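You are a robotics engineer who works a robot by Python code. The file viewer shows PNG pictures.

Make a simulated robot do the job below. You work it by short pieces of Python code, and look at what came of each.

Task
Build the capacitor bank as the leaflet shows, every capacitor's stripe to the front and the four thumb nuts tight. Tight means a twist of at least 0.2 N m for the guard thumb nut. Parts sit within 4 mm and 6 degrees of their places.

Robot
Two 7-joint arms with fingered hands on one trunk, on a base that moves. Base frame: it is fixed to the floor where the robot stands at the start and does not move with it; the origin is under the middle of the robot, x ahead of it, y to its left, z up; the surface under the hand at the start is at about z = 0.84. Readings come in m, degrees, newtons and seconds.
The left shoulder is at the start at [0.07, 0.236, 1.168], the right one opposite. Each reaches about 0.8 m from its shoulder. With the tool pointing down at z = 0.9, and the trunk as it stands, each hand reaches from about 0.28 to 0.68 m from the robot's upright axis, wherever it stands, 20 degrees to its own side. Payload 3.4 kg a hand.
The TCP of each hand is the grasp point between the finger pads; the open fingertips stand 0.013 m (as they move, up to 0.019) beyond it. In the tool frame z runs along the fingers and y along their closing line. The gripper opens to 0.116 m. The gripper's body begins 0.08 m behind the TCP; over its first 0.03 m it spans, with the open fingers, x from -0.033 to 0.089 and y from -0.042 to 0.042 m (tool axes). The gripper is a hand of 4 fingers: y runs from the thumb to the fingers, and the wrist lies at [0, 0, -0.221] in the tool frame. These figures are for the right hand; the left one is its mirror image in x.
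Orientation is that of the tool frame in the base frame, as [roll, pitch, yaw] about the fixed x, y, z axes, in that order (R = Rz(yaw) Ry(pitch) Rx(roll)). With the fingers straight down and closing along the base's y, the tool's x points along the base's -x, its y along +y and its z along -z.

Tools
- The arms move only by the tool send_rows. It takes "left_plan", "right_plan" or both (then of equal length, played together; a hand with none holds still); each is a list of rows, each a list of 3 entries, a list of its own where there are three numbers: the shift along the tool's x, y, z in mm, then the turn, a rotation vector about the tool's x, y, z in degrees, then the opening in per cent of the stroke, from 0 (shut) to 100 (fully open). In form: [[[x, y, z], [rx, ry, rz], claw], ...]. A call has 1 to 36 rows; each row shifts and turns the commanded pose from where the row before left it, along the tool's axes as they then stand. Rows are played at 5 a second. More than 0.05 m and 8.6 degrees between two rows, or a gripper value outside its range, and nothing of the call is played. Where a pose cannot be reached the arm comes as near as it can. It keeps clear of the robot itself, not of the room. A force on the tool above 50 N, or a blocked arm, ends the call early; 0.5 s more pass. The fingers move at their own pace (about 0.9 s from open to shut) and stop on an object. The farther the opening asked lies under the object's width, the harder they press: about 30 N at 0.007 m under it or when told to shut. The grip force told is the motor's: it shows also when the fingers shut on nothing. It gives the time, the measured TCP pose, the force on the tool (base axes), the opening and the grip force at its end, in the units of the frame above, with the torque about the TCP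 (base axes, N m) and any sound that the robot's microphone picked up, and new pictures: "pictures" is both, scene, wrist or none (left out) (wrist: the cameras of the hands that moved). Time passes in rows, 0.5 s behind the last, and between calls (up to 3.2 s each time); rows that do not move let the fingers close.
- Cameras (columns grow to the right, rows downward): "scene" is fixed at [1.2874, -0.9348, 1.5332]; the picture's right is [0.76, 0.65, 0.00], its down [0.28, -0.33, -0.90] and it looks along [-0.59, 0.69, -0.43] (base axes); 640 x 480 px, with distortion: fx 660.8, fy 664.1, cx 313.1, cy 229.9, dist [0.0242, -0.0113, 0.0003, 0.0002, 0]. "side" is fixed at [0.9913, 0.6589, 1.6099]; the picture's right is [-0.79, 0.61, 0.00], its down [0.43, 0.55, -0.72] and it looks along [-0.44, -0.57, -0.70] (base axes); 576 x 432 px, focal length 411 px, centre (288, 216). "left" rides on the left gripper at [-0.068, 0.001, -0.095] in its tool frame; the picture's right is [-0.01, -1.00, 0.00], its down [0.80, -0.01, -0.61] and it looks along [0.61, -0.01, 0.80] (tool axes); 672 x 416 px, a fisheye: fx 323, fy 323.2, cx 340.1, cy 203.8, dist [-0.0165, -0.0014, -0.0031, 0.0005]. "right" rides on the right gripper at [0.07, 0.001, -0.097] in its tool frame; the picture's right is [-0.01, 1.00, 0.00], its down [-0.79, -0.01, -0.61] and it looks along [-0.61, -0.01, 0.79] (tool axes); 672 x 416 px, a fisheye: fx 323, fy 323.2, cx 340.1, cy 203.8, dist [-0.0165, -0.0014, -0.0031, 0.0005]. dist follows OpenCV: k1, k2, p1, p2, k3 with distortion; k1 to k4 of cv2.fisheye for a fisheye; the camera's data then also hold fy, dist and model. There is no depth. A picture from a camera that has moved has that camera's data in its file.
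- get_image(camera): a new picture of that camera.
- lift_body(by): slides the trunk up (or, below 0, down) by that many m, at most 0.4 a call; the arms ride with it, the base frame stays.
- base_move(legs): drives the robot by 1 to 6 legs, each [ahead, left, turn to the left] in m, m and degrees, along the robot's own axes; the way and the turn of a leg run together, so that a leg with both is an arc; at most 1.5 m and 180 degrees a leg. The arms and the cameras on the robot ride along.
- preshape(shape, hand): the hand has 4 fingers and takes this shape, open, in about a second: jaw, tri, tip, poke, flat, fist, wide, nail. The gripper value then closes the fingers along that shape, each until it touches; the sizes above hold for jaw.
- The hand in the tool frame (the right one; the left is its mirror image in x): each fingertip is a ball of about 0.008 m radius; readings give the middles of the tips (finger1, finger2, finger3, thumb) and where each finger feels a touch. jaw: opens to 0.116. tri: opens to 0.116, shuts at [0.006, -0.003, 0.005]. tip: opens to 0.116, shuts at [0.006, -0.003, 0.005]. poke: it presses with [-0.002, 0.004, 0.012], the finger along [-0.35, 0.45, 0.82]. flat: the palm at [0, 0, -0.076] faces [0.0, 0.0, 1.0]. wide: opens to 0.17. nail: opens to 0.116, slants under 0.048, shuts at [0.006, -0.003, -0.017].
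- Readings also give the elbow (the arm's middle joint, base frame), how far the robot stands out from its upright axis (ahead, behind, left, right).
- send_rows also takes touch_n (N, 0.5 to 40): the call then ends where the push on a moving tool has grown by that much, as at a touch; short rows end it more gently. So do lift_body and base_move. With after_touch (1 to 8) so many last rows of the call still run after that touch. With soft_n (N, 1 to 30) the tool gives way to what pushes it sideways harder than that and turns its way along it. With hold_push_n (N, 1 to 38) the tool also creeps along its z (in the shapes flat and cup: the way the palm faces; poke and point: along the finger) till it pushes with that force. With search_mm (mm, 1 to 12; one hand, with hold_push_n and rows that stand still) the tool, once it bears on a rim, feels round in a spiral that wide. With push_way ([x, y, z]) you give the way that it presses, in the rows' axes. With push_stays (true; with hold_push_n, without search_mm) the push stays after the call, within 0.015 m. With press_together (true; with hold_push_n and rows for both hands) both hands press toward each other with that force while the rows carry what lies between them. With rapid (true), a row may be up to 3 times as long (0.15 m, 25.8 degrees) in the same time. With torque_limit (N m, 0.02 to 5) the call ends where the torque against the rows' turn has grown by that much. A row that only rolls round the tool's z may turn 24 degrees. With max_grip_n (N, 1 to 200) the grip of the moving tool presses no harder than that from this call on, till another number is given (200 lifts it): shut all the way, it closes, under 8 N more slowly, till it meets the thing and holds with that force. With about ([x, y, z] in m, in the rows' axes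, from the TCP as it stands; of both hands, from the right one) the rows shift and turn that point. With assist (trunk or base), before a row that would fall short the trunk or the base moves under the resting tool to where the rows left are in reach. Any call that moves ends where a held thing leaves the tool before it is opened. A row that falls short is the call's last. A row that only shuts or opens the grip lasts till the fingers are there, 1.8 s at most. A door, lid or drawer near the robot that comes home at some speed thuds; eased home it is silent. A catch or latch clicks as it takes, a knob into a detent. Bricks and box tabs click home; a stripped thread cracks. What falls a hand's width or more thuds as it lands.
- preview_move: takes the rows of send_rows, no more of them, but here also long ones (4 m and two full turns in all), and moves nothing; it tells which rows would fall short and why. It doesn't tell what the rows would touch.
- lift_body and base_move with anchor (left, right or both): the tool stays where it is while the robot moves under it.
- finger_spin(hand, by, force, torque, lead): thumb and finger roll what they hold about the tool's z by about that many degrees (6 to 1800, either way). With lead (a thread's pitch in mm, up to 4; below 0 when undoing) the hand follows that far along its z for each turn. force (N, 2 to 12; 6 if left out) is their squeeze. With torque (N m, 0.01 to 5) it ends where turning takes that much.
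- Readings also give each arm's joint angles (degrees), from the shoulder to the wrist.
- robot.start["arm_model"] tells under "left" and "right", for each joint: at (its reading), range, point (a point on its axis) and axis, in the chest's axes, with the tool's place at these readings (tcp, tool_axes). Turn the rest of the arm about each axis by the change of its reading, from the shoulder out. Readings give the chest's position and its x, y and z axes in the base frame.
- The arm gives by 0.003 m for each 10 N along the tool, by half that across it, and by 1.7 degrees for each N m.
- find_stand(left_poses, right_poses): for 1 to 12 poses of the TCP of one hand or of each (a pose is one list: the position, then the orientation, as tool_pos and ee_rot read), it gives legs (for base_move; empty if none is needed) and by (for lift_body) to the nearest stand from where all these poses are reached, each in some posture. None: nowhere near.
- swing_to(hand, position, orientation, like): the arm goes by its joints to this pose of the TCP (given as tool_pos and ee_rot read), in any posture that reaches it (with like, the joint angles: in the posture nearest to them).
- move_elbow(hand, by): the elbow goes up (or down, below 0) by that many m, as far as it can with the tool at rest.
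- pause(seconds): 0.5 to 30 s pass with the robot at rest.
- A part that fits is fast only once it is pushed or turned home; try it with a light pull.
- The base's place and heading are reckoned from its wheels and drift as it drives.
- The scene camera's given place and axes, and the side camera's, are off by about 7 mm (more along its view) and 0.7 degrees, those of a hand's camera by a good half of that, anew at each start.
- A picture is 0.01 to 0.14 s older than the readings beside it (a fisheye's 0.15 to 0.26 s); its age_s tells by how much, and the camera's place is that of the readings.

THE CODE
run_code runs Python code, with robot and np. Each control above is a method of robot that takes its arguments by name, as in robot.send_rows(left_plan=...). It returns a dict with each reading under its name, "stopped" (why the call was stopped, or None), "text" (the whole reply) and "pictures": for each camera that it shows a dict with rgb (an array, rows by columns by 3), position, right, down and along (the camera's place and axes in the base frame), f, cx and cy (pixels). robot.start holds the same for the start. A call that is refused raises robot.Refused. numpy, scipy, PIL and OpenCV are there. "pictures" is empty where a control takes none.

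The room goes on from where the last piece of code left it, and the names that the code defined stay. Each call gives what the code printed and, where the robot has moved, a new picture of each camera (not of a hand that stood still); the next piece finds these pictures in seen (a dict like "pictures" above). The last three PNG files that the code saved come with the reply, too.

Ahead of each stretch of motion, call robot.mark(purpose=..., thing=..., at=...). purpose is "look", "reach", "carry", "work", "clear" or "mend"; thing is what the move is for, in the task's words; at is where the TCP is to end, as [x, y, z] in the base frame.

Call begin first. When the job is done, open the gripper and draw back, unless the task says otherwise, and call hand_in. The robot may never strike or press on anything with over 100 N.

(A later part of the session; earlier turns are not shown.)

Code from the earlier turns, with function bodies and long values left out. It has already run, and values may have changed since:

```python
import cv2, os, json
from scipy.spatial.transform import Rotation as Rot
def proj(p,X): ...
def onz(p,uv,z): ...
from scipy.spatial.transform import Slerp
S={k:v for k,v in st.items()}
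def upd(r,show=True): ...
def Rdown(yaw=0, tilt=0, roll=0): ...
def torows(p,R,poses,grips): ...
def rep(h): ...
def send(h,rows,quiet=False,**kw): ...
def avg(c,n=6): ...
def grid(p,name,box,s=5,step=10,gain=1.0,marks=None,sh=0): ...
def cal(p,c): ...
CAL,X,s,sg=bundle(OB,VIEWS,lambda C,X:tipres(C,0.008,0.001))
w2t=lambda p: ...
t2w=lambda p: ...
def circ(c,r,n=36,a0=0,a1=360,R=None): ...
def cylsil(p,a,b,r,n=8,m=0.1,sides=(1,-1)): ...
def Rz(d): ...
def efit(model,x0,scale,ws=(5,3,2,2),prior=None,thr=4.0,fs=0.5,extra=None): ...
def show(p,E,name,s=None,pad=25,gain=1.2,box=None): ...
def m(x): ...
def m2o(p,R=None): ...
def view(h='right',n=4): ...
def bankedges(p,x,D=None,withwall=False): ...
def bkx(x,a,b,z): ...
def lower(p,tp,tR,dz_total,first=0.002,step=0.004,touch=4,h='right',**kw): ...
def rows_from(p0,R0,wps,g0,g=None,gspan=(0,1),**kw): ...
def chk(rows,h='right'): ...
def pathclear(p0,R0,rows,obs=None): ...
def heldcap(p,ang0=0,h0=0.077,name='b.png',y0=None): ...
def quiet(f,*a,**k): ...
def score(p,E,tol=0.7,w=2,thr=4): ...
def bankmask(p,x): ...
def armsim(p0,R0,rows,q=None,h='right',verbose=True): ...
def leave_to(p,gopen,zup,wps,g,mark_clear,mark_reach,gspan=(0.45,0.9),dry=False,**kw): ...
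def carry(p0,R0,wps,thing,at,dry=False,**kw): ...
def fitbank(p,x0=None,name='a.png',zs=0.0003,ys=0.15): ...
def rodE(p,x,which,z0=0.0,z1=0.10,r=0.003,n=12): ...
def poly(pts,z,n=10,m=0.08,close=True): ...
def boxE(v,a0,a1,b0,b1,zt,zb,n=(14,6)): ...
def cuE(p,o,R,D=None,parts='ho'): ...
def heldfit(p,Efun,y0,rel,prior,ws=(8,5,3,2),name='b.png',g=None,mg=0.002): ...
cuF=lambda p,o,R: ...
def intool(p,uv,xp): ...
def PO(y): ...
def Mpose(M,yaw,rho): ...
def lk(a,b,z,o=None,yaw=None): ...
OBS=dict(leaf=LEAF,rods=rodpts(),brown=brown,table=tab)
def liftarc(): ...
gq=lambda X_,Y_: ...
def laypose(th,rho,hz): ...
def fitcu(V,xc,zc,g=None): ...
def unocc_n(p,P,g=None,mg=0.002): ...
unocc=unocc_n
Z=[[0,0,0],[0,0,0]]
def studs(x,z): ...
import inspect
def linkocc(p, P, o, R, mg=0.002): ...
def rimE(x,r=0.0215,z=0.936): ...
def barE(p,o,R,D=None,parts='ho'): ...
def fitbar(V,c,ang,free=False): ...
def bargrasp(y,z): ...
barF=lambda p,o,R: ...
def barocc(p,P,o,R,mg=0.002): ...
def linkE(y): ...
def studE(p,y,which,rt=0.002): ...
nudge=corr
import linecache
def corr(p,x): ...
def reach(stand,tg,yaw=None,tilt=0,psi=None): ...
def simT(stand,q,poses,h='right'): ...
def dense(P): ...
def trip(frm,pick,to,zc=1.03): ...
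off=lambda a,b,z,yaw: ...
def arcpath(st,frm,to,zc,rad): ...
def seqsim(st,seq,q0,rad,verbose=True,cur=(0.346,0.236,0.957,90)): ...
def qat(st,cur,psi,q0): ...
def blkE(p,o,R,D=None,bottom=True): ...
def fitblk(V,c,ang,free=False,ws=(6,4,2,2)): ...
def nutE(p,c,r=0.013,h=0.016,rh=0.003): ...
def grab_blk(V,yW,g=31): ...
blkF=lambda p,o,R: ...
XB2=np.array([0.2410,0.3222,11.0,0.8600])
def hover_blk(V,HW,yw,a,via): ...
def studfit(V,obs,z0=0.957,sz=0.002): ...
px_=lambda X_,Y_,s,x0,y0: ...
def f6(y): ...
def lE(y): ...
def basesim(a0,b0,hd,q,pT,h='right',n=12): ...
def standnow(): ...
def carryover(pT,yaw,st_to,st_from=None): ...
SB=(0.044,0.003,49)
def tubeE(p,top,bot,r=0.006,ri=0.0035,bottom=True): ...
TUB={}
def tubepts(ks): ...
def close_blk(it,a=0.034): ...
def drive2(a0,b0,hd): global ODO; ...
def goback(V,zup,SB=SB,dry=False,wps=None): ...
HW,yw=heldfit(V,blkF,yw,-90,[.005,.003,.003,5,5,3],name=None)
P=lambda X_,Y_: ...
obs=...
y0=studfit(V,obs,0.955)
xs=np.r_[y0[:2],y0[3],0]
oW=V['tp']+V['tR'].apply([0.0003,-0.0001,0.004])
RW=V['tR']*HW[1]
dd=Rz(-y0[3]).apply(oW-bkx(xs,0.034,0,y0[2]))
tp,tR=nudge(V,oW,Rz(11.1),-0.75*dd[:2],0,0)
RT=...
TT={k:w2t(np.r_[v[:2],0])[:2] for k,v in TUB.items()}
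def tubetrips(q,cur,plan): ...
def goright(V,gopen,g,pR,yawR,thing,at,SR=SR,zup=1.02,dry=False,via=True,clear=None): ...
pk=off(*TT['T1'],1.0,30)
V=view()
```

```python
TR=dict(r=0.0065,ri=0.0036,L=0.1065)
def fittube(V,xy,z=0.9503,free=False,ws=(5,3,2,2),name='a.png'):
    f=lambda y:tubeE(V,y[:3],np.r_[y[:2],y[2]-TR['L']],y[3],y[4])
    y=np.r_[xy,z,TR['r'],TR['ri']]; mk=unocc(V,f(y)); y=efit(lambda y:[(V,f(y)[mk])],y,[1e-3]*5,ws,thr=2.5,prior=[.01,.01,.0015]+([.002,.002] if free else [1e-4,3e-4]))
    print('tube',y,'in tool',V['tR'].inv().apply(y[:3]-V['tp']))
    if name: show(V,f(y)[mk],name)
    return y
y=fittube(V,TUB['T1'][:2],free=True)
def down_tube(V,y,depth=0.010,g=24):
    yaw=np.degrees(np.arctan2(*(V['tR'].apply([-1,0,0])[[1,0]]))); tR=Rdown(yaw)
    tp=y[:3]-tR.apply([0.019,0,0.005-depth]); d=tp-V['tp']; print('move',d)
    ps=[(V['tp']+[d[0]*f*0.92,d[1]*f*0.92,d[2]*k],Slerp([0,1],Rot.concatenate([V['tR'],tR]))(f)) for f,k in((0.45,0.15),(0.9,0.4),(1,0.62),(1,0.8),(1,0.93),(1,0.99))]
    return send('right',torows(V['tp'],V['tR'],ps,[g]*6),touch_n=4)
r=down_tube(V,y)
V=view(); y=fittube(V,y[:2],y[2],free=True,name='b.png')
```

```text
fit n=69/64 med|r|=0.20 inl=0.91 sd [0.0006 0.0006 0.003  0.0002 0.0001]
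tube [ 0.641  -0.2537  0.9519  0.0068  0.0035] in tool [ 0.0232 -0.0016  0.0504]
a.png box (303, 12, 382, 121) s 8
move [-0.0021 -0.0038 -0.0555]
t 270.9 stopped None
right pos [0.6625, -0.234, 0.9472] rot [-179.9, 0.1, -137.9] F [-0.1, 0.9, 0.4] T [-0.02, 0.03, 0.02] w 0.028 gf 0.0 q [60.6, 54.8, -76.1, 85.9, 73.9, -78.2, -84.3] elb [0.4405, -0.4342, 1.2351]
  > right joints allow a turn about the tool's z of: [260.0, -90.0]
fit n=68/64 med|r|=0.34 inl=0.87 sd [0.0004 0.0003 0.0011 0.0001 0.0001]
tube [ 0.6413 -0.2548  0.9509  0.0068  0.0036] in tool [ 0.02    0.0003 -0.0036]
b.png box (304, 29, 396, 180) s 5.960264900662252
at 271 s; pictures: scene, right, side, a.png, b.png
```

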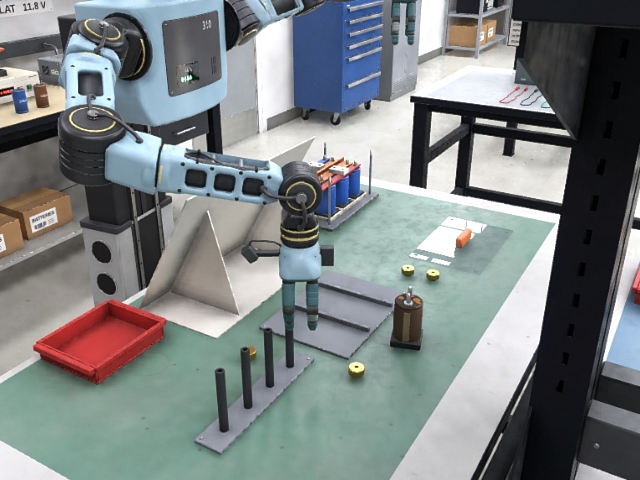

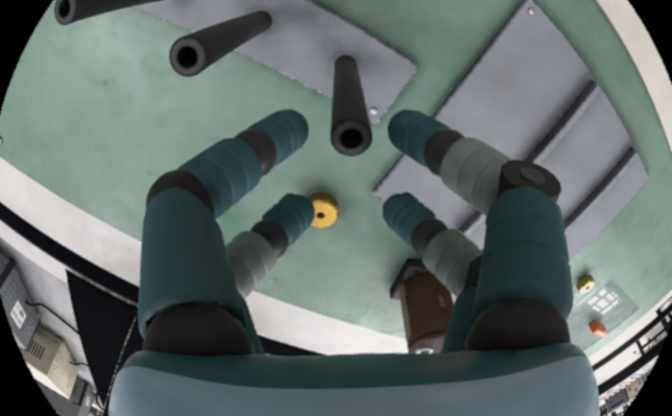

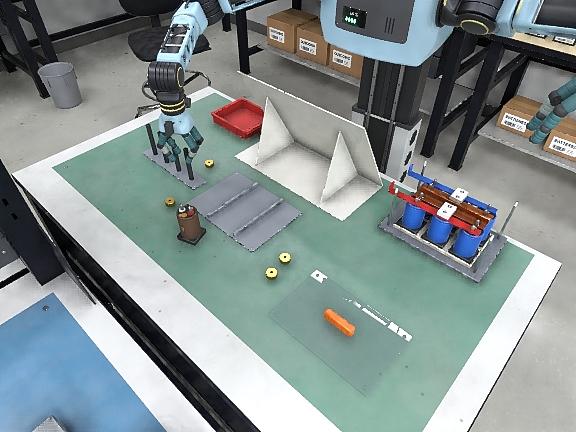

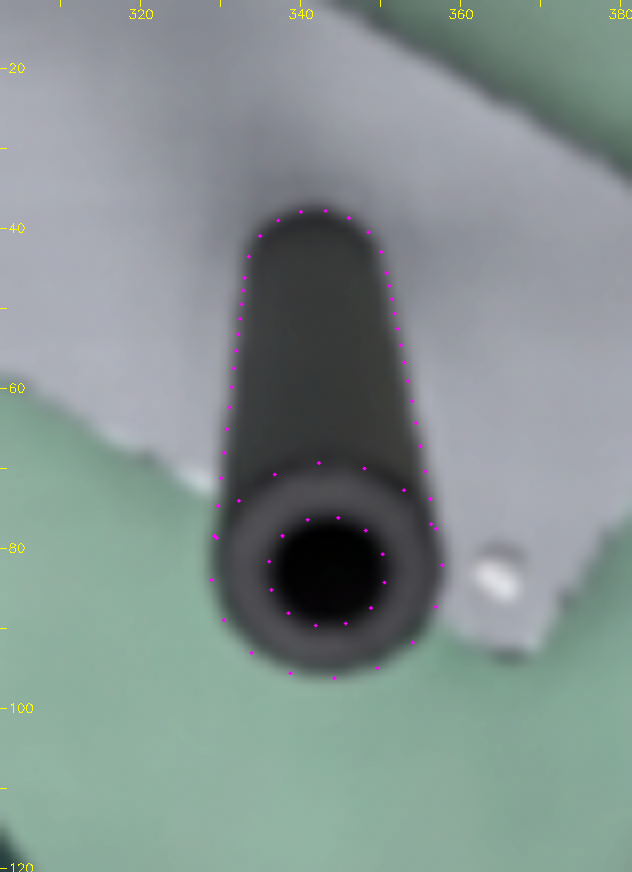

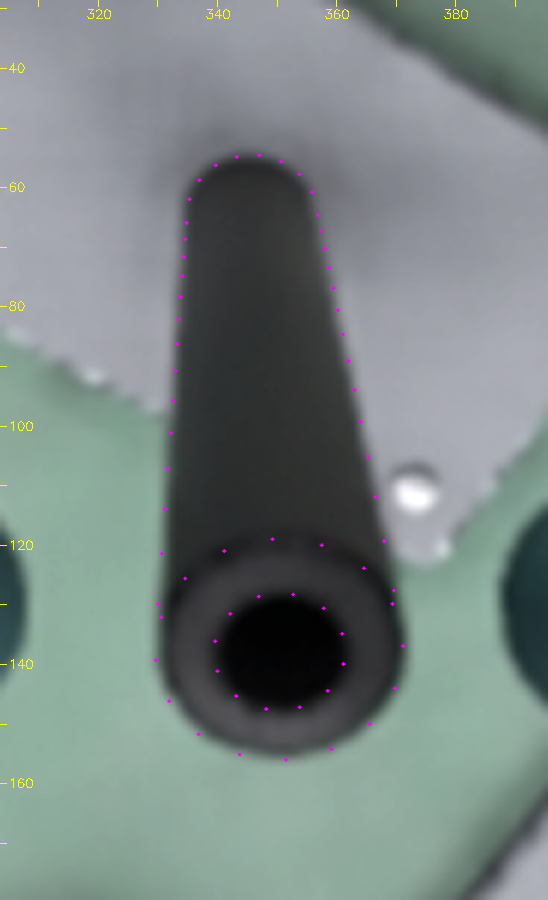

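```python
TR.update(r=0.0067)
def lift_tube(V,rk,ztop=1.118):
    r=send('right',[Z+[0],Z+[0]],max_grip_n=8); print(S['right_fingertips'])
    robot.mark(purpose='carry',thing='black tube',at=[float(v) for v in m2o(t2w([*RT[rk],0.955]))])
    d=(ztop-V['tp'][2]); st=np.array([3,7,12,17,23,30,32,26,15,6.]); st*=d/st.sum()
    return send('right',torows(V['tp'],V['tR'],[(V['tp']+[0,0,s_],V['tR']) for s_ in np.cumsum(st)],[0]*len(st)))
r=lift_tube(V,'FL')
V=view(); grid(V,'a.png',(270,0,430,240),s=4); print(S['right_fingertips'])
```

```text
t 272.5 stopped None
right pos [0.6625, -0.2338, 0.9472] rot [-179.9, 0.1, -137.9] F [0.2, 1.0, 1.1] T [0.0, 0.01, -0.03] w 0.0083 gf 0.1 q [60.6, 54.8, -76.1, 86.0, 73.9, -78.2, -84.3] elb [0.4405, -0.4342, 1.2351]
  > right joints allow a turn about the tool's z of: [260.0, -90.0]
[[0.0189, 0.0151, 0.004], [-0.0186, 0.0073, 0.0052], [-0.0194, -0.0066, 0.0057], [0.0188, -0.0144, 0.004]]
Traceback (most recent call last):
  File "code124", line 7, in <module>
    r=lift_tube(V,'FL')
  File "code124", line 4, in lift_tube
    robot.mark(purpose='carry',thing='black tube',at=[float(v) for v in m2o(t2w([*RT[rk],0.955]))])
                                                                            ~~~^^^^^^^^^^^^^^^^^
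  File "code14", line 4, in <lambda>
    w2t=lambda p:TR.inv().apply(p); t2w=lambda p:TR.apply(p)
                                                 ^^^^^^^^
AttributeError: 'dict' object has no attribute 'apply'
at 272 s; pictures: scene, right, side
```

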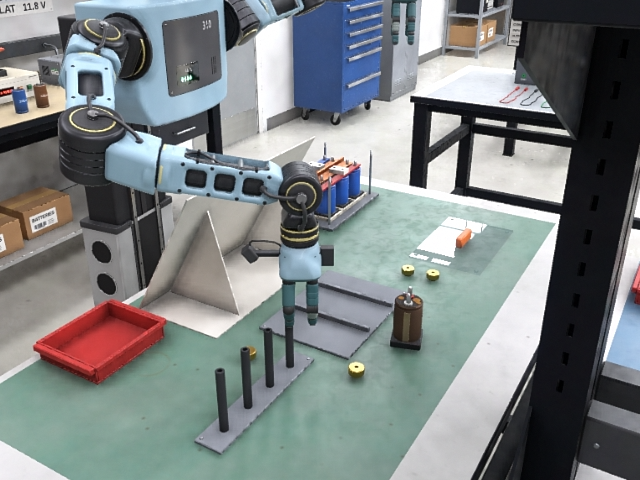

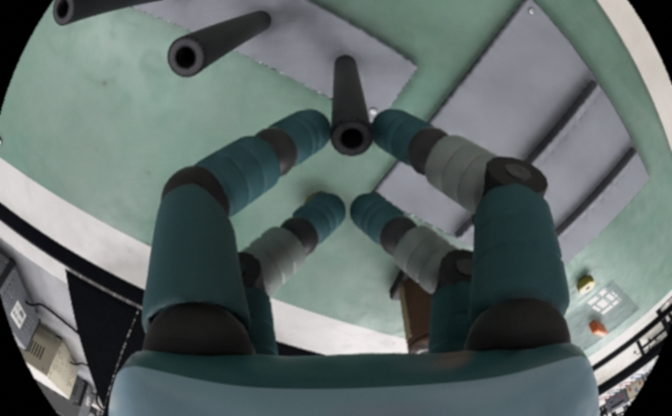

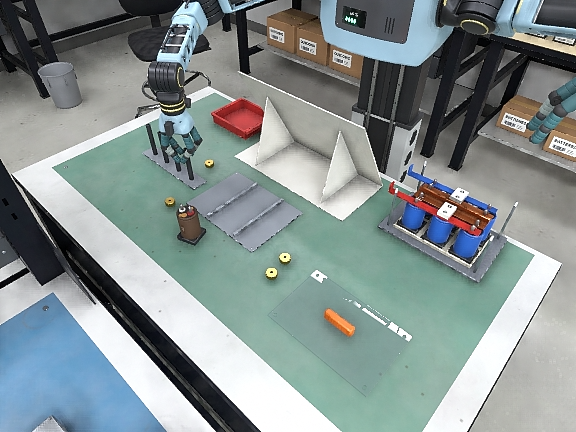

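```python
TBD=dict(TR); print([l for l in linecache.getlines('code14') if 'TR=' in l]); TR=Rz(11.3)
def fittube(V,xy,z=0.9503,free=False,ws=(5,3,2,2),name='a.png'):
    f=lambda y:tubeE(V,y[:3],np.r_[y[:2],y[2]-TBD['L']],y[3],y[4])
    y=np.r_[xy,z,TBD['r'],TBD['ri']]; mk=unocc(V,f(y)); y=efit(lambda y:[(V,f(y)[mk])],y,[1e-3]*5,ws,thr=2.5,prior=[.01,.01,.0015]+([.002,.002] if free else [1e-4,3e-4]))
    print('tube',y,'in tool',V['tR'].inv().apply(y[:3]-V['tp']))
    if name: show(V,f(y)[mk],name)
    return y
r=robot.pause(seconds=0.5); upd(r); rep('right'); print(r['text'])
```

```text
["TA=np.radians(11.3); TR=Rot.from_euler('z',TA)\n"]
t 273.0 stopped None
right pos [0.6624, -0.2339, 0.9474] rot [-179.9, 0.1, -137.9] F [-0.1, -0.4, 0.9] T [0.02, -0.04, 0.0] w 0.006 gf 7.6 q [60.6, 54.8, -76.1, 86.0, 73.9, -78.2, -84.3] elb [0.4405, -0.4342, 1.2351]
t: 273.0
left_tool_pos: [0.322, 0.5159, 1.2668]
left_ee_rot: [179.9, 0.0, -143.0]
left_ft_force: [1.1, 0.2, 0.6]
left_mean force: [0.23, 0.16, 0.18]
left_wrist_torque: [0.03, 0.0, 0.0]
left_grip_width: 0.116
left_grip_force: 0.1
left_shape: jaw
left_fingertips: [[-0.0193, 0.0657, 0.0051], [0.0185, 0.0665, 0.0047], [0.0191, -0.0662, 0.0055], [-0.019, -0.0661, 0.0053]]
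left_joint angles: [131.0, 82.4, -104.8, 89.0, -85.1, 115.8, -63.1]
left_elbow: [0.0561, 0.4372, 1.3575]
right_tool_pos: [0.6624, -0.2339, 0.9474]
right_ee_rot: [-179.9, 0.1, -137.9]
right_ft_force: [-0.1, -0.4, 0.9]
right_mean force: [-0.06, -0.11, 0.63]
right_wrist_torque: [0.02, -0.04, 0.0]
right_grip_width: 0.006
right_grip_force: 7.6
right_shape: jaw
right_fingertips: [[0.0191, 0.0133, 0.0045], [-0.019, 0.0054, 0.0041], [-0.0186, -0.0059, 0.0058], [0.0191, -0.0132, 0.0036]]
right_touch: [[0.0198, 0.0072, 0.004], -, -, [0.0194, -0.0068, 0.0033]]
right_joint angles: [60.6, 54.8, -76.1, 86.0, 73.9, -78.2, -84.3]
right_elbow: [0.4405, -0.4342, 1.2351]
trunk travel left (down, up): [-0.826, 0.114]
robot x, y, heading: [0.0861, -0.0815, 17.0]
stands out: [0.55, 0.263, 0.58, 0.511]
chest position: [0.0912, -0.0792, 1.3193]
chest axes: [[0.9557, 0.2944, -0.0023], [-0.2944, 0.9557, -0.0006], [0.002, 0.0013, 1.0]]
at 273 s; pictures: scene, side
```

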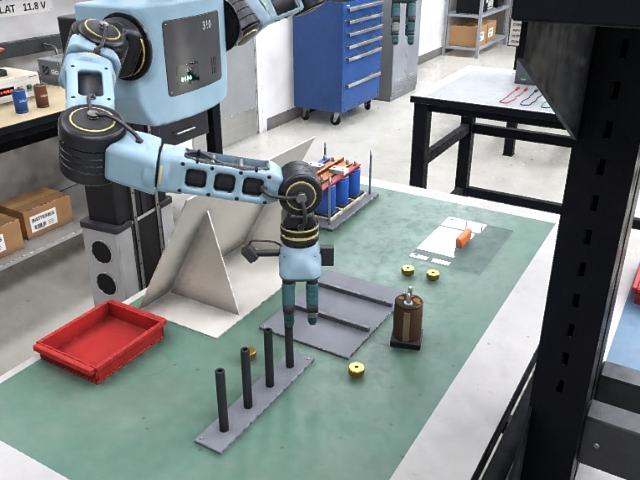

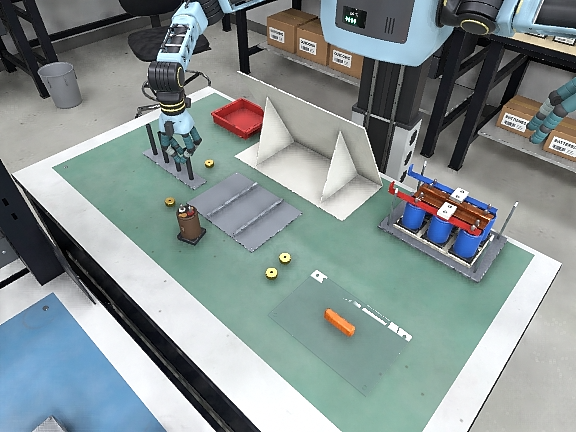

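```python
def lift_tube(V,rk,ztop=1.118,close=True):
    if close: r=send('right',[Z+[0]]*5,max_grip_n=8); print(S['right_fingertips'],S['right_touch']); assert S['right_grip_force']>5
    robot.mark(purpose='carry',thing='black tube',at=[float(v) for v in m2o(t2w([*RT[rk],0.955]))])
    d=(ztop-V['tp'][2]); st=np.array([3,7,12,17,23,30,32,26,15,6.]); st*=d/st.sum()
    return send('right',torows(V['tp'],V['tR'],[(V['tp']+[0,0,s_],V['tR']) for s_ in np.cumsum(st)],[0]*len(st)))
r=lift_tube(V,'FL',close=False)
V=view(); grid(V,'a.png',(270,0,430,240),s=4); print(S['right_fingertips'],S['right_touch'])
```

```text
t 275.6 stopped None
right pos [0.6596, -0.2351, 1.1168] rot [-179.9, 0.2, -137.9] F [-0.6, -0.3, 0.3] T [0.0, 0.04, -0.01] w 0.006 gf 7.7 q [75.8, 59.3, -68.5, 94.6, 83.4, -99.4, -81.7] elb [0.4438, -0.4513, 1.2912]
  > right joints allow a turn about the tool's z of: [250.0, -90.0]
[[0.0193, 0.0117, 0.0042], [-0.0189, 0.0046, 0.0049], [-0.0186, -0.0059, 0.0058], [0.0188, -0.0112, 0.0044]] [[0.0199, 0.0065, 0.0045], None, None, [0.0203, -0.0065, 0.0044]]
at 276 s; pictures: scene, right, side, a.png
```

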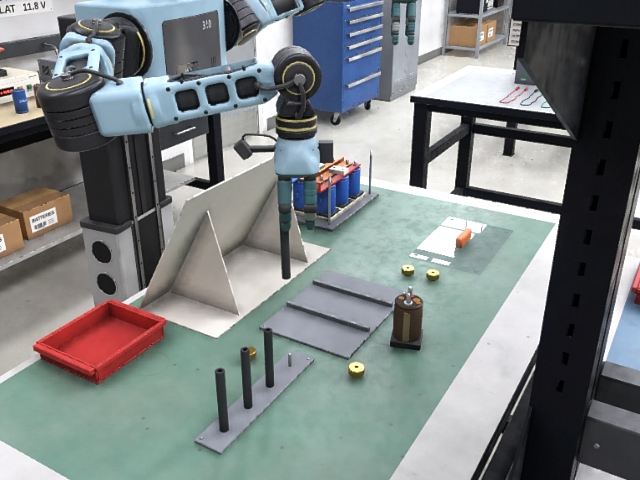

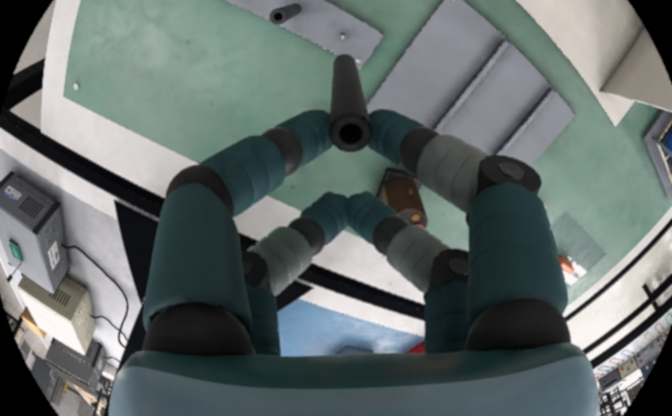

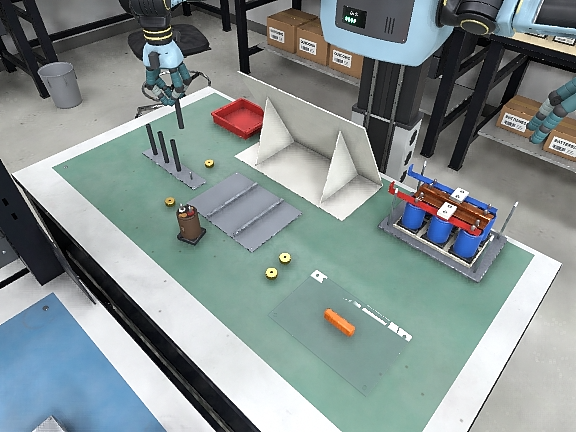

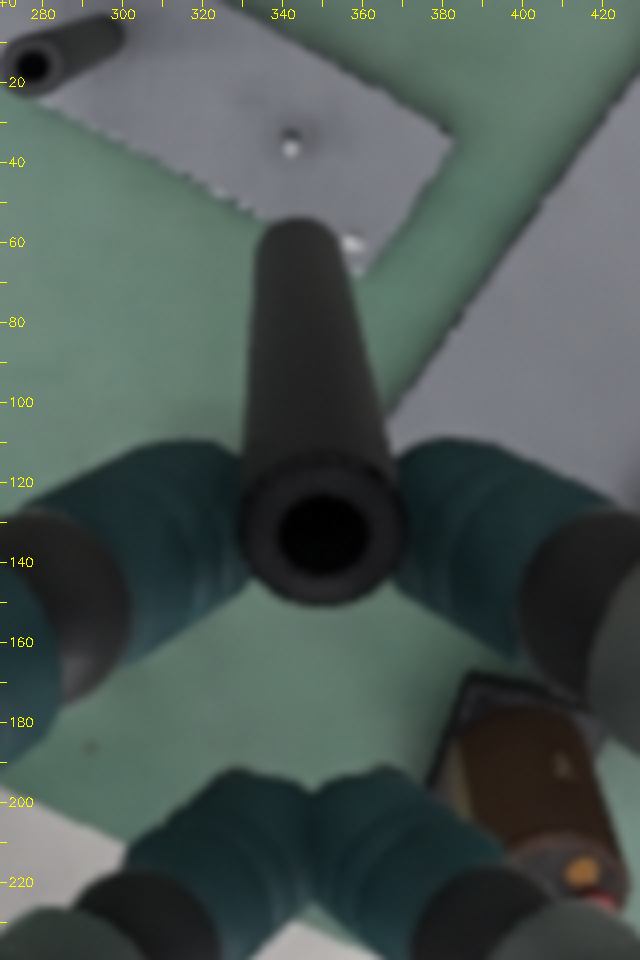

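```python
def heldtube(V,y0=(0.020,0.0003,-0.004,0.020,0.0003),name='b.png',ws=(4,3,2,1.5),bottom=True):
    def ends(y):
        t=np.array(y[:3]); b=np.r_[y[3:5],0]; b[2]=t[2]+np.sqrt(TBD['L']**2-np.sum((b[:2]-t[:2])**2)); return t,b
    def f(y):
        t,b=ends(y); t=V['tp']+V['tR'].apply(t); b=V['tp']+V['tR'].apply(b); az=np.degrees(np.arctan2(*(V['position']-b)[[1,0]]))
        return np.vstack([circ(t,TBD['r'],8,az+130,az+230),circ(t,TBD['ri'],16),cylsil(V,b,b+(t-b)*0.62,TBD['r'],14,0.03),circ(b,TBD['r'],12,az-75,az+75)])
    y=efit(lambda y:[(V,f(y))],np.array(y0),[1e-3]*5,ws,thr=2.0,prior=[.004,.004,.001,.01,.01]); t,b=ends(y); print('tube top',t,'bottom',b)
    if name: show(V,f(y),name)
    return y,t,b
yt,tt,tb=heldtube(V)
q=np.array(S['right_joint angles']); assert basesim(*SB,q,None)>0.04
r=drive2(*SB)
V=view(); yt,tt,tb=heldtube(V,yt,name='a.png'); print(S['right_fingertips'],S['right_touch'])
```

```text
fit n=69/64 med|r|=0.13 inl=1.00 sd [0.0004 0.0001 0.0008 0.0002 0.0001]
tube top [ 0.0225  0.0002 -0.0052] bottom [ 0.0211 -0.0007  0.1013]
b.png box (306, 28, 391, 176) s 6.081081081081081
drive: leaflet clearance 117 tcp path [[0.586, -0.369, 1.115], [0.633, -0.226, 1.115], [0.649, -0.077, 1.115], [0.634, 0.072, 1.115]] [0.607 0.168 1.115] column a max 0.094
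t 278.4 stopped None
leg [0.027 0.102] 43.92880031111798 now [0.0447 0.0045 0.    ] 49.68437832897534 [0.549, 0.263, 0.581, 0.527] [0.045, 0.018, 1.32]
right pos [0.5587, 0.3067, 1.1138] rot [-179.9, 0.2, -93.1] F [-0.2, -0.2, 0.8] T [-0.04, -0.02, -0.01] w 0.0057 gf 7.6 q [75.8, 59.2, -68.5, 94.5, 83.3, -99.4, -81.7] elb [0.5562, 0.0035, 1.2916]
ODO [-0.0017  0.0001 -1.298 ] (np.float64(0.044725969624770254), np.float64(0.004544586177399289), np.float64(49.00199832897535), 1.32)
fit n=69/64 med|r|=0.11 inl=1.00 sd [0.0003 0.0001 0.0006 0.0002 0.0001]
tube top [ 0.0224  0.0001 -0.0053] bottom [ 0.0209 -0.0009  0.1012]
a.png box (306, 29, 390, 176) s 6.122448979591836
[[0.0193, 0.0117, 0.0042], [-0.0189, 0.0046, 0.0049], [-0.0186, -0.0059, 0.0058], [0.0188, -0.0112, 0.0044]] [[0.0193, 0.0066, 0.0038], None, None, [0.0212, -0.0061, 0.0032]]
at 278 s; pictures: scene, right, left, side, b.png, a.png
```

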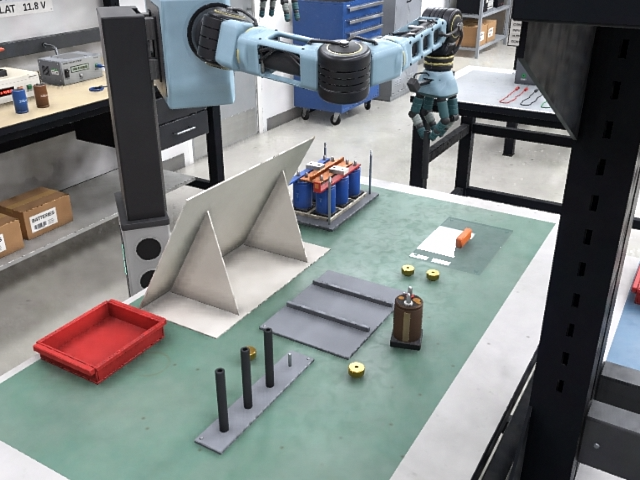

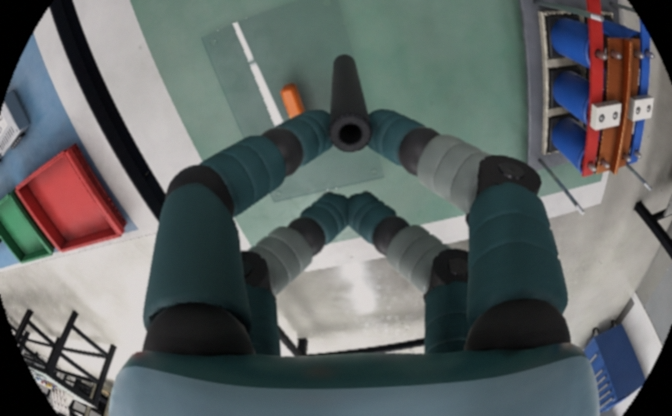

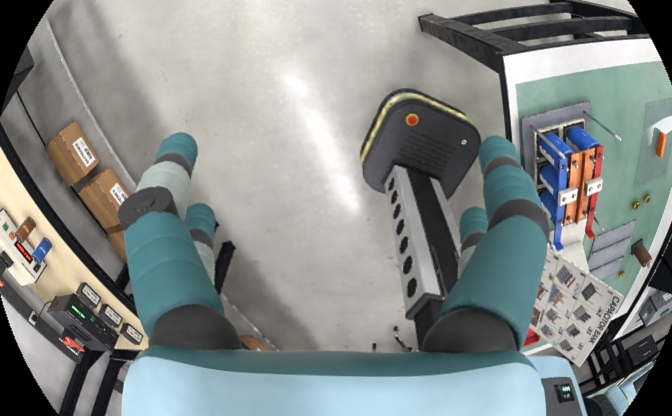

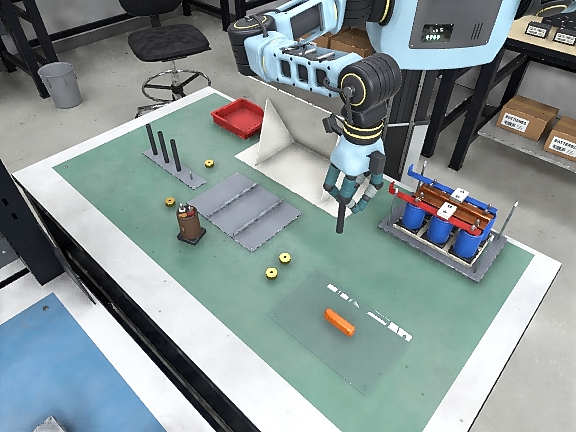

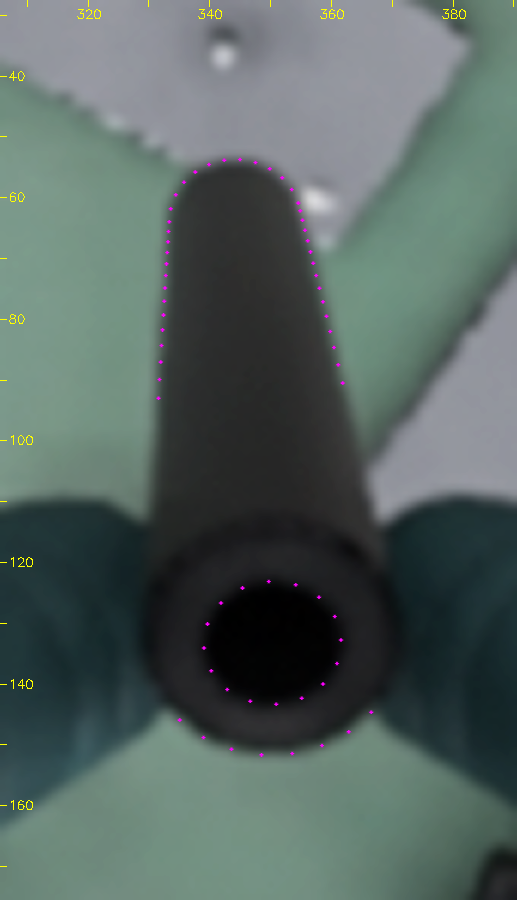

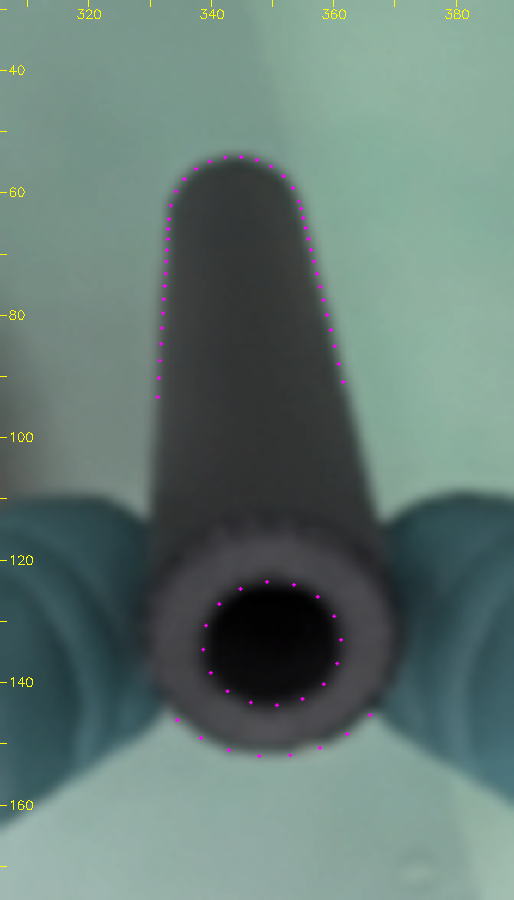

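```python
RODA=dict(FR=(-0.071,-0.115),BR=(0.071,-0.115),FL=(-0.071,0.115),BL=(0.071,0.115))
def tubetool(tt,tb,yaw):
    ax=(tb-tt)/np.linalg.norm(tb-tt); return Rdown(yaw)*Rot.align_vectors([[0,0,1.]],[ax])[0]
def hover_tube(V,tt,tb,rk,yaw,xb,via=None):
    tR=tubetool(tt,tb,yaw+11.3); rp=bkx(xb,*RODA[rk],0); rp[2]=0.9754+0.036
    tp=rp-tR.apply(tb+[0.004,0,0]); wps=(via or [])+[(tp,tR)]
    return carry(V['tp'],V['tR'],wps,'black tube',tp-[0,0,0.16],v=0.04)
r=hover_tube(V,tt,tb,'FL',90,XB2)
V=view(); yt,tt,tb=heldtube(V,yt,name=None); rp=bkx(XB2,*RODA['FL'],0)
grid(V,'a.png',(260,0,420,120),s=7,marks=proj(V,np.array([np.r_[rp[:2],0.9754],np.r_[rp[:2],0.852]])))
```

```text
rows 13
clearance mm,row,sphere {'leaf': (166, 4, 28), 'rods': (124, 12, 18)}
arm clearance mm 115 row 9 Dmax 0.509 q end [  82.  -10.  -78.   69.   79. -100.  -54.] psi -15 elbow [0.3857 0.1545 1.289 ]
t 282.3 stopped None
right pos [0.1372, 0.4517, 1.1109] rot [179.3, -0.8, -77.6] F [0.2, -0.3, -0.2] T [0.03, 0.0, -0.03] w 0.0056 gf 8.2 q [82.1, -9.5, -77.4, 69.0, 78.5, -100.2, -53.9] elb [0.3439, 0.2308, 1.2885]
  > right joints allow a turn about the tool's z of: [230.0, -110.0]
fit n=69/64 med|r|=0.13 inl=0.97 sd [0.0003 0.0001 0.0006 0.0002 0.0001]
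tube top [ 0.0226  0.0001 -0.005 ] bottom [ 0.0202 -0.001   0.1014]
at 282 s; pictures: scene, right, side, a.png
```

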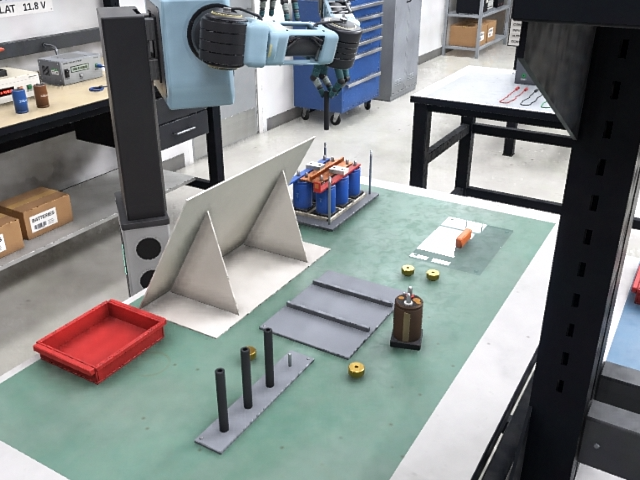

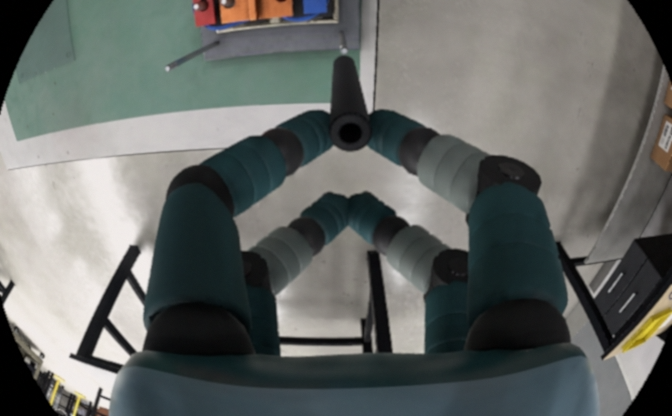

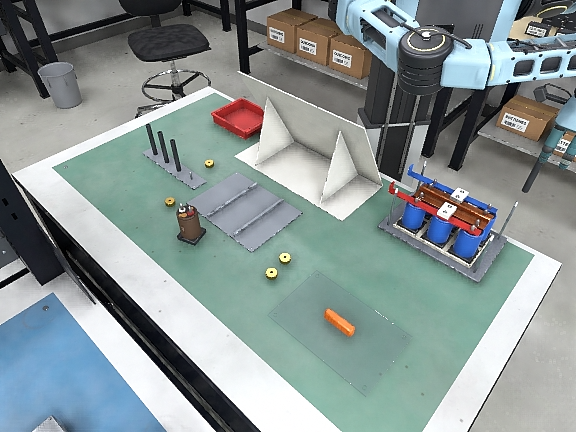

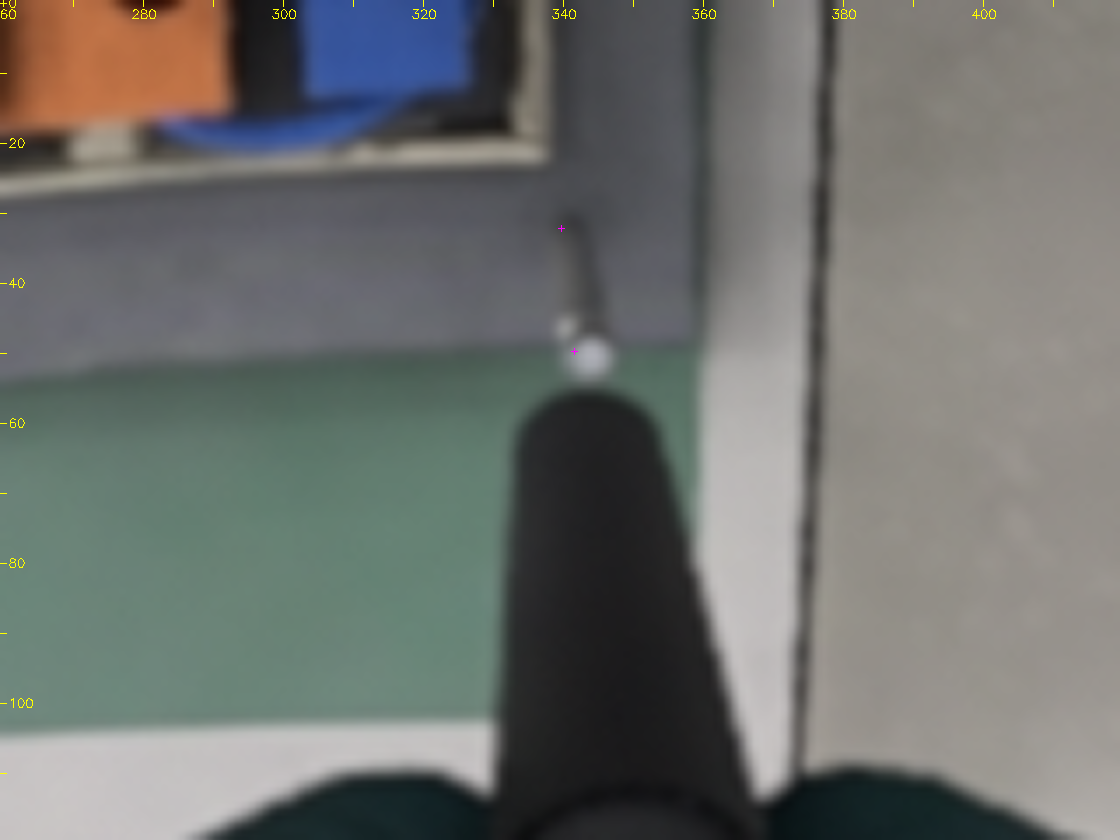

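```python
def blob(V,uv,r=4.0,it=4):
    im=V['rgb'].astype(float).mean(2); u,v=uv
    for _ in range(it):
        xs_,ys_=np.meshgrid(u+np.arange(-r,r+.01,.25),v+np.arange(-r,r+.01,.25)); I=cv2.remap(im.astype(np.float32),xs_.astype(np.float32),ys_.astype(np.float32),cv2.INTER_CUBIC)
        m=(xs_-u)**2+(ys_-v)**2<=r*r; th=(I[m].max()+np.percentile(I[m],10))/2; w=np.clip(I-th,0,None)*m; u,v=(w*xs_).sum()/w.sum(),(w*ys_).sum()/w.sum()
    return np.array([u,v])
uv=blob(V,(343.8,50.4),3.2); rt=np.ravel(onz(V,uv,0.9754)); bw=V['tp']+V['tR'].apply(tb); print(uv,rt,bw,'rod-tube in tool',V['tR'].inv().apply(rt-bw))
def rodline(V,xy,z0=0.856,z1=0.94): return cylsil(V,np.r_[xy,z0],np.r_[xy,z1],0.003,14,0.02)
print('shaft',efit(lambda y:[(V,rodline(V,y))],rt[:2],[1e-3]*2,(2,1.5),thr=1.5,prior=[.002,.002]))
d=rt-bw; ps=[(V['tp']+[d[0]*f*0.9,d[1]*f*0.9,(d[2]+0.007)*k],V['tR']) for f,k in((0.4,0.2),(0.8,0.5),(1,0.75),(1,0.92),(1,1))]
r=send('right',torows(V['tp'],V['tR'],ps,[0]*5)); V1=V; rt1=rt
V=view(); yt,tt,tb=heldtube(V,yt,name=None); bw=V['tp']+V['tR'].apply(tb); print(bw,'rod-tube in tool',V['tR'].inv().apply(rt-bw))
grid(V,'a.png',(260,0,420,120),s=7,marks=proj(V,np.array([rt,np.r_[rt[:2],0.852],bw])))
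```

```text
[343.9128  50.528 ] [0.1476 0.4218 0.9754] [0.148  0.4252 1.0132] rod-tube in tool [0.0027 0.0005 0.0379]
fit n=16/28 med|r|=0.30 inl=0.81 sd [0.0008 0.0018]
shaft [0.1478 0.4222]
t 283.7 stopped None
right pos [0.1373, 0.4471, 1.0794] rot [179.3, -0.8, -77.6] F [-0.8, 0.8, -1.4] T [0.04, -0.02, 0.0] w 0.0056 gf 8.1 q [78.6, -8.6, -79.8, 70.4, 76.3, -97.4, -53.4] elb [0.349, 0.2263, 1.2706]
  > right joints allow a turn about the tool's z of: [230.0, -110.0]
fit n=68/64 med|r|=0.10 inl=0.99 sd [0.0003 0.0001 0.0006 0.0002 0.0001]
tube top [ 0.0227  0.0001 -0.005 ] bottom [ 0.0202 -0.001   0.1014]
[0.1474 0.4208 0.9796] rod-tube in tool [-0.001  -0.0004  0.0042]
at 284 s; pictures: scene, right, side, a.png
```

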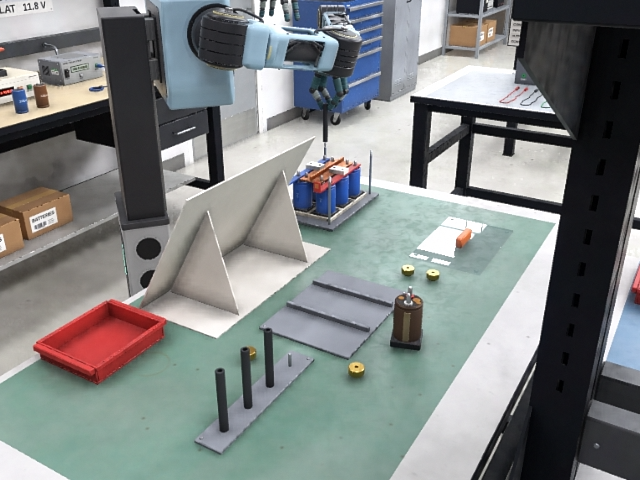

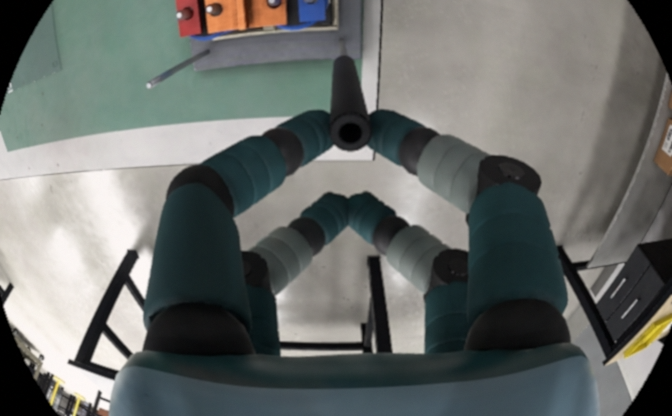

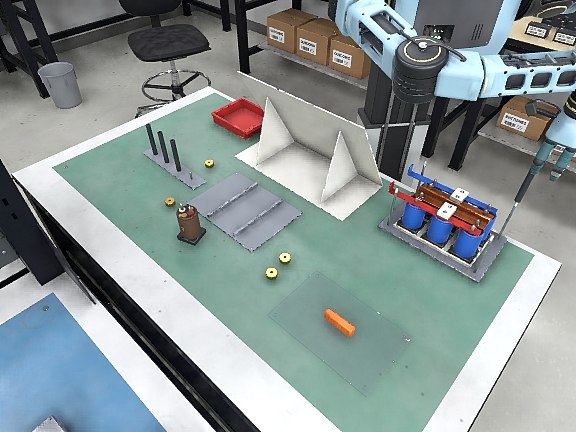

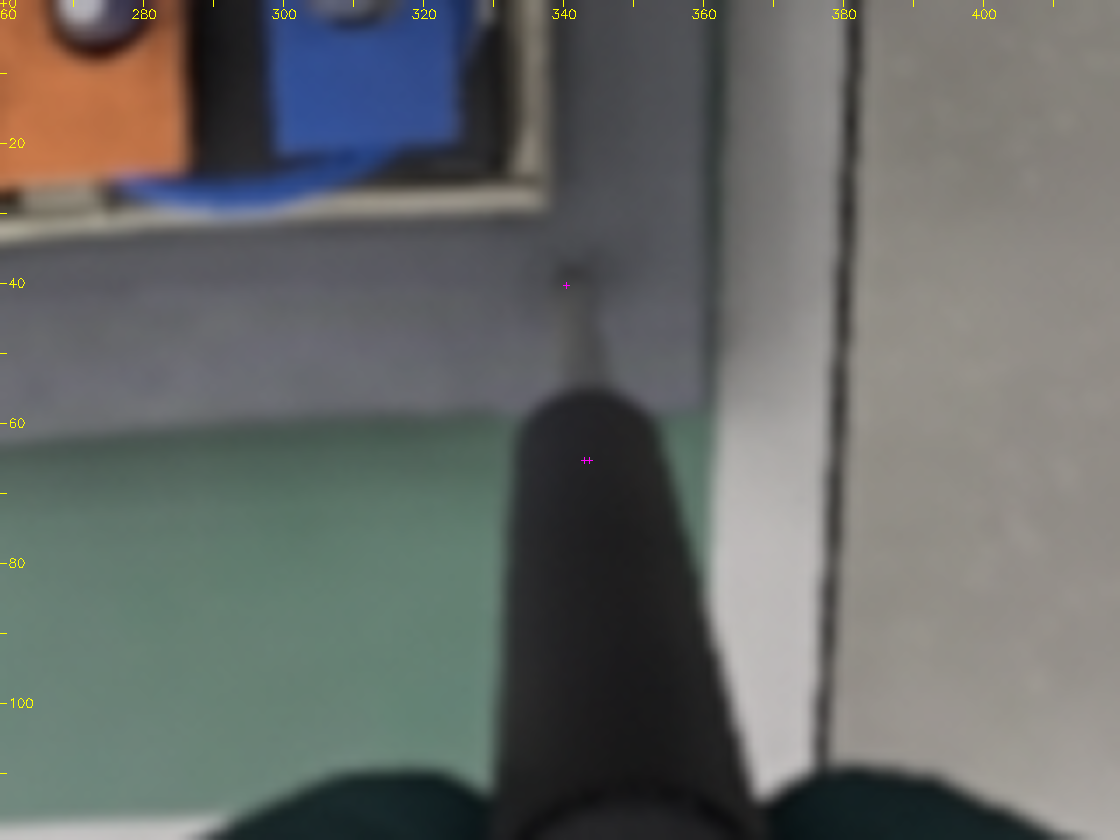

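```python
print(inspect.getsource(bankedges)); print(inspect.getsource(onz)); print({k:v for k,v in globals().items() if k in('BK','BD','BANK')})
sdn=cal(avg('side',8),'side'); scn=cal(avg('scene',8),'scene')
for p,n in((sdn,'a.png'),(scn,'b.png')):
    c=proj(p,rt[None])[0].astype(int); grid(p,n,(c[0]-30,c[1]-35,min(c[0]+30,p['rgb'].shape[1]),c[1]+35),s=12,marks=proj(p,np.array([rt,bw])))
```

```text
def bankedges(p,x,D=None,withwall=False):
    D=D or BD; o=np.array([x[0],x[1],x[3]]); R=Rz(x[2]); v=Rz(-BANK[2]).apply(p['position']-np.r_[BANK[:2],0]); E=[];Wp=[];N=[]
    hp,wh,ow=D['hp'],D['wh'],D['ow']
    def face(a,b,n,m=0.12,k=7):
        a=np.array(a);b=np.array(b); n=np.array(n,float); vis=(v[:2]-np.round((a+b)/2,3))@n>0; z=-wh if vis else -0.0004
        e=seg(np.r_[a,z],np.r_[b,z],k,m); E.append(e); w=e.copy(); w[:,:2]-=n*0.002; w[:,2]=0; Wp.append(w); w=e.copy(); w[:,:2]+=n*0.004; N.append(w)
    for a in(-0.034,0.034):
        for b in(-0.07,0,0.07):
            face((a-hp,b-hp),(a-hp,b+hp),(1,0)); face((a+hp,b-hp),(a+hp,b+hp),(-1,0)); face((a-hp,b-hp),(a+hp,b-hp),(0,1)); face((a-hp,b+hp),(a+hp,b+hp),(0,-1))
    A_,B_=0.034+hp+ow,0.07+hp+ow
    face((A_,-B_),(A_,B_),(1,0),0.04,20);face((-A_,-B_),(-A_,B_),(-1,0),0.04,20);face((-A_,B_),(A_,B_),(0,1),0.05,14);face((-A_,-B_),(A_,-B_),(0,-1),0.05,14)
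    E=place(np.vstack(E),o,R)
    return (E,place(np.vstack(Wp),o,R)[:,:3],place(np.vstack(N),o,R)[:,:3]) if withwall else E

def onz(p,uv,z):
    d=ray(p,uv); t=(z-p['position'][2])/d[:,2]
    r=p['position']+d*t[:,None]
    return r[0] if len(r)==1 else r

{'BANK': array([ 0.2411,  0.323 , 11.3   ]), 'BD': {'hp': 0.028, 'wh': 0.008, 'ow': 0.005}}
at 284 s; pictures: a.png, b.png
```

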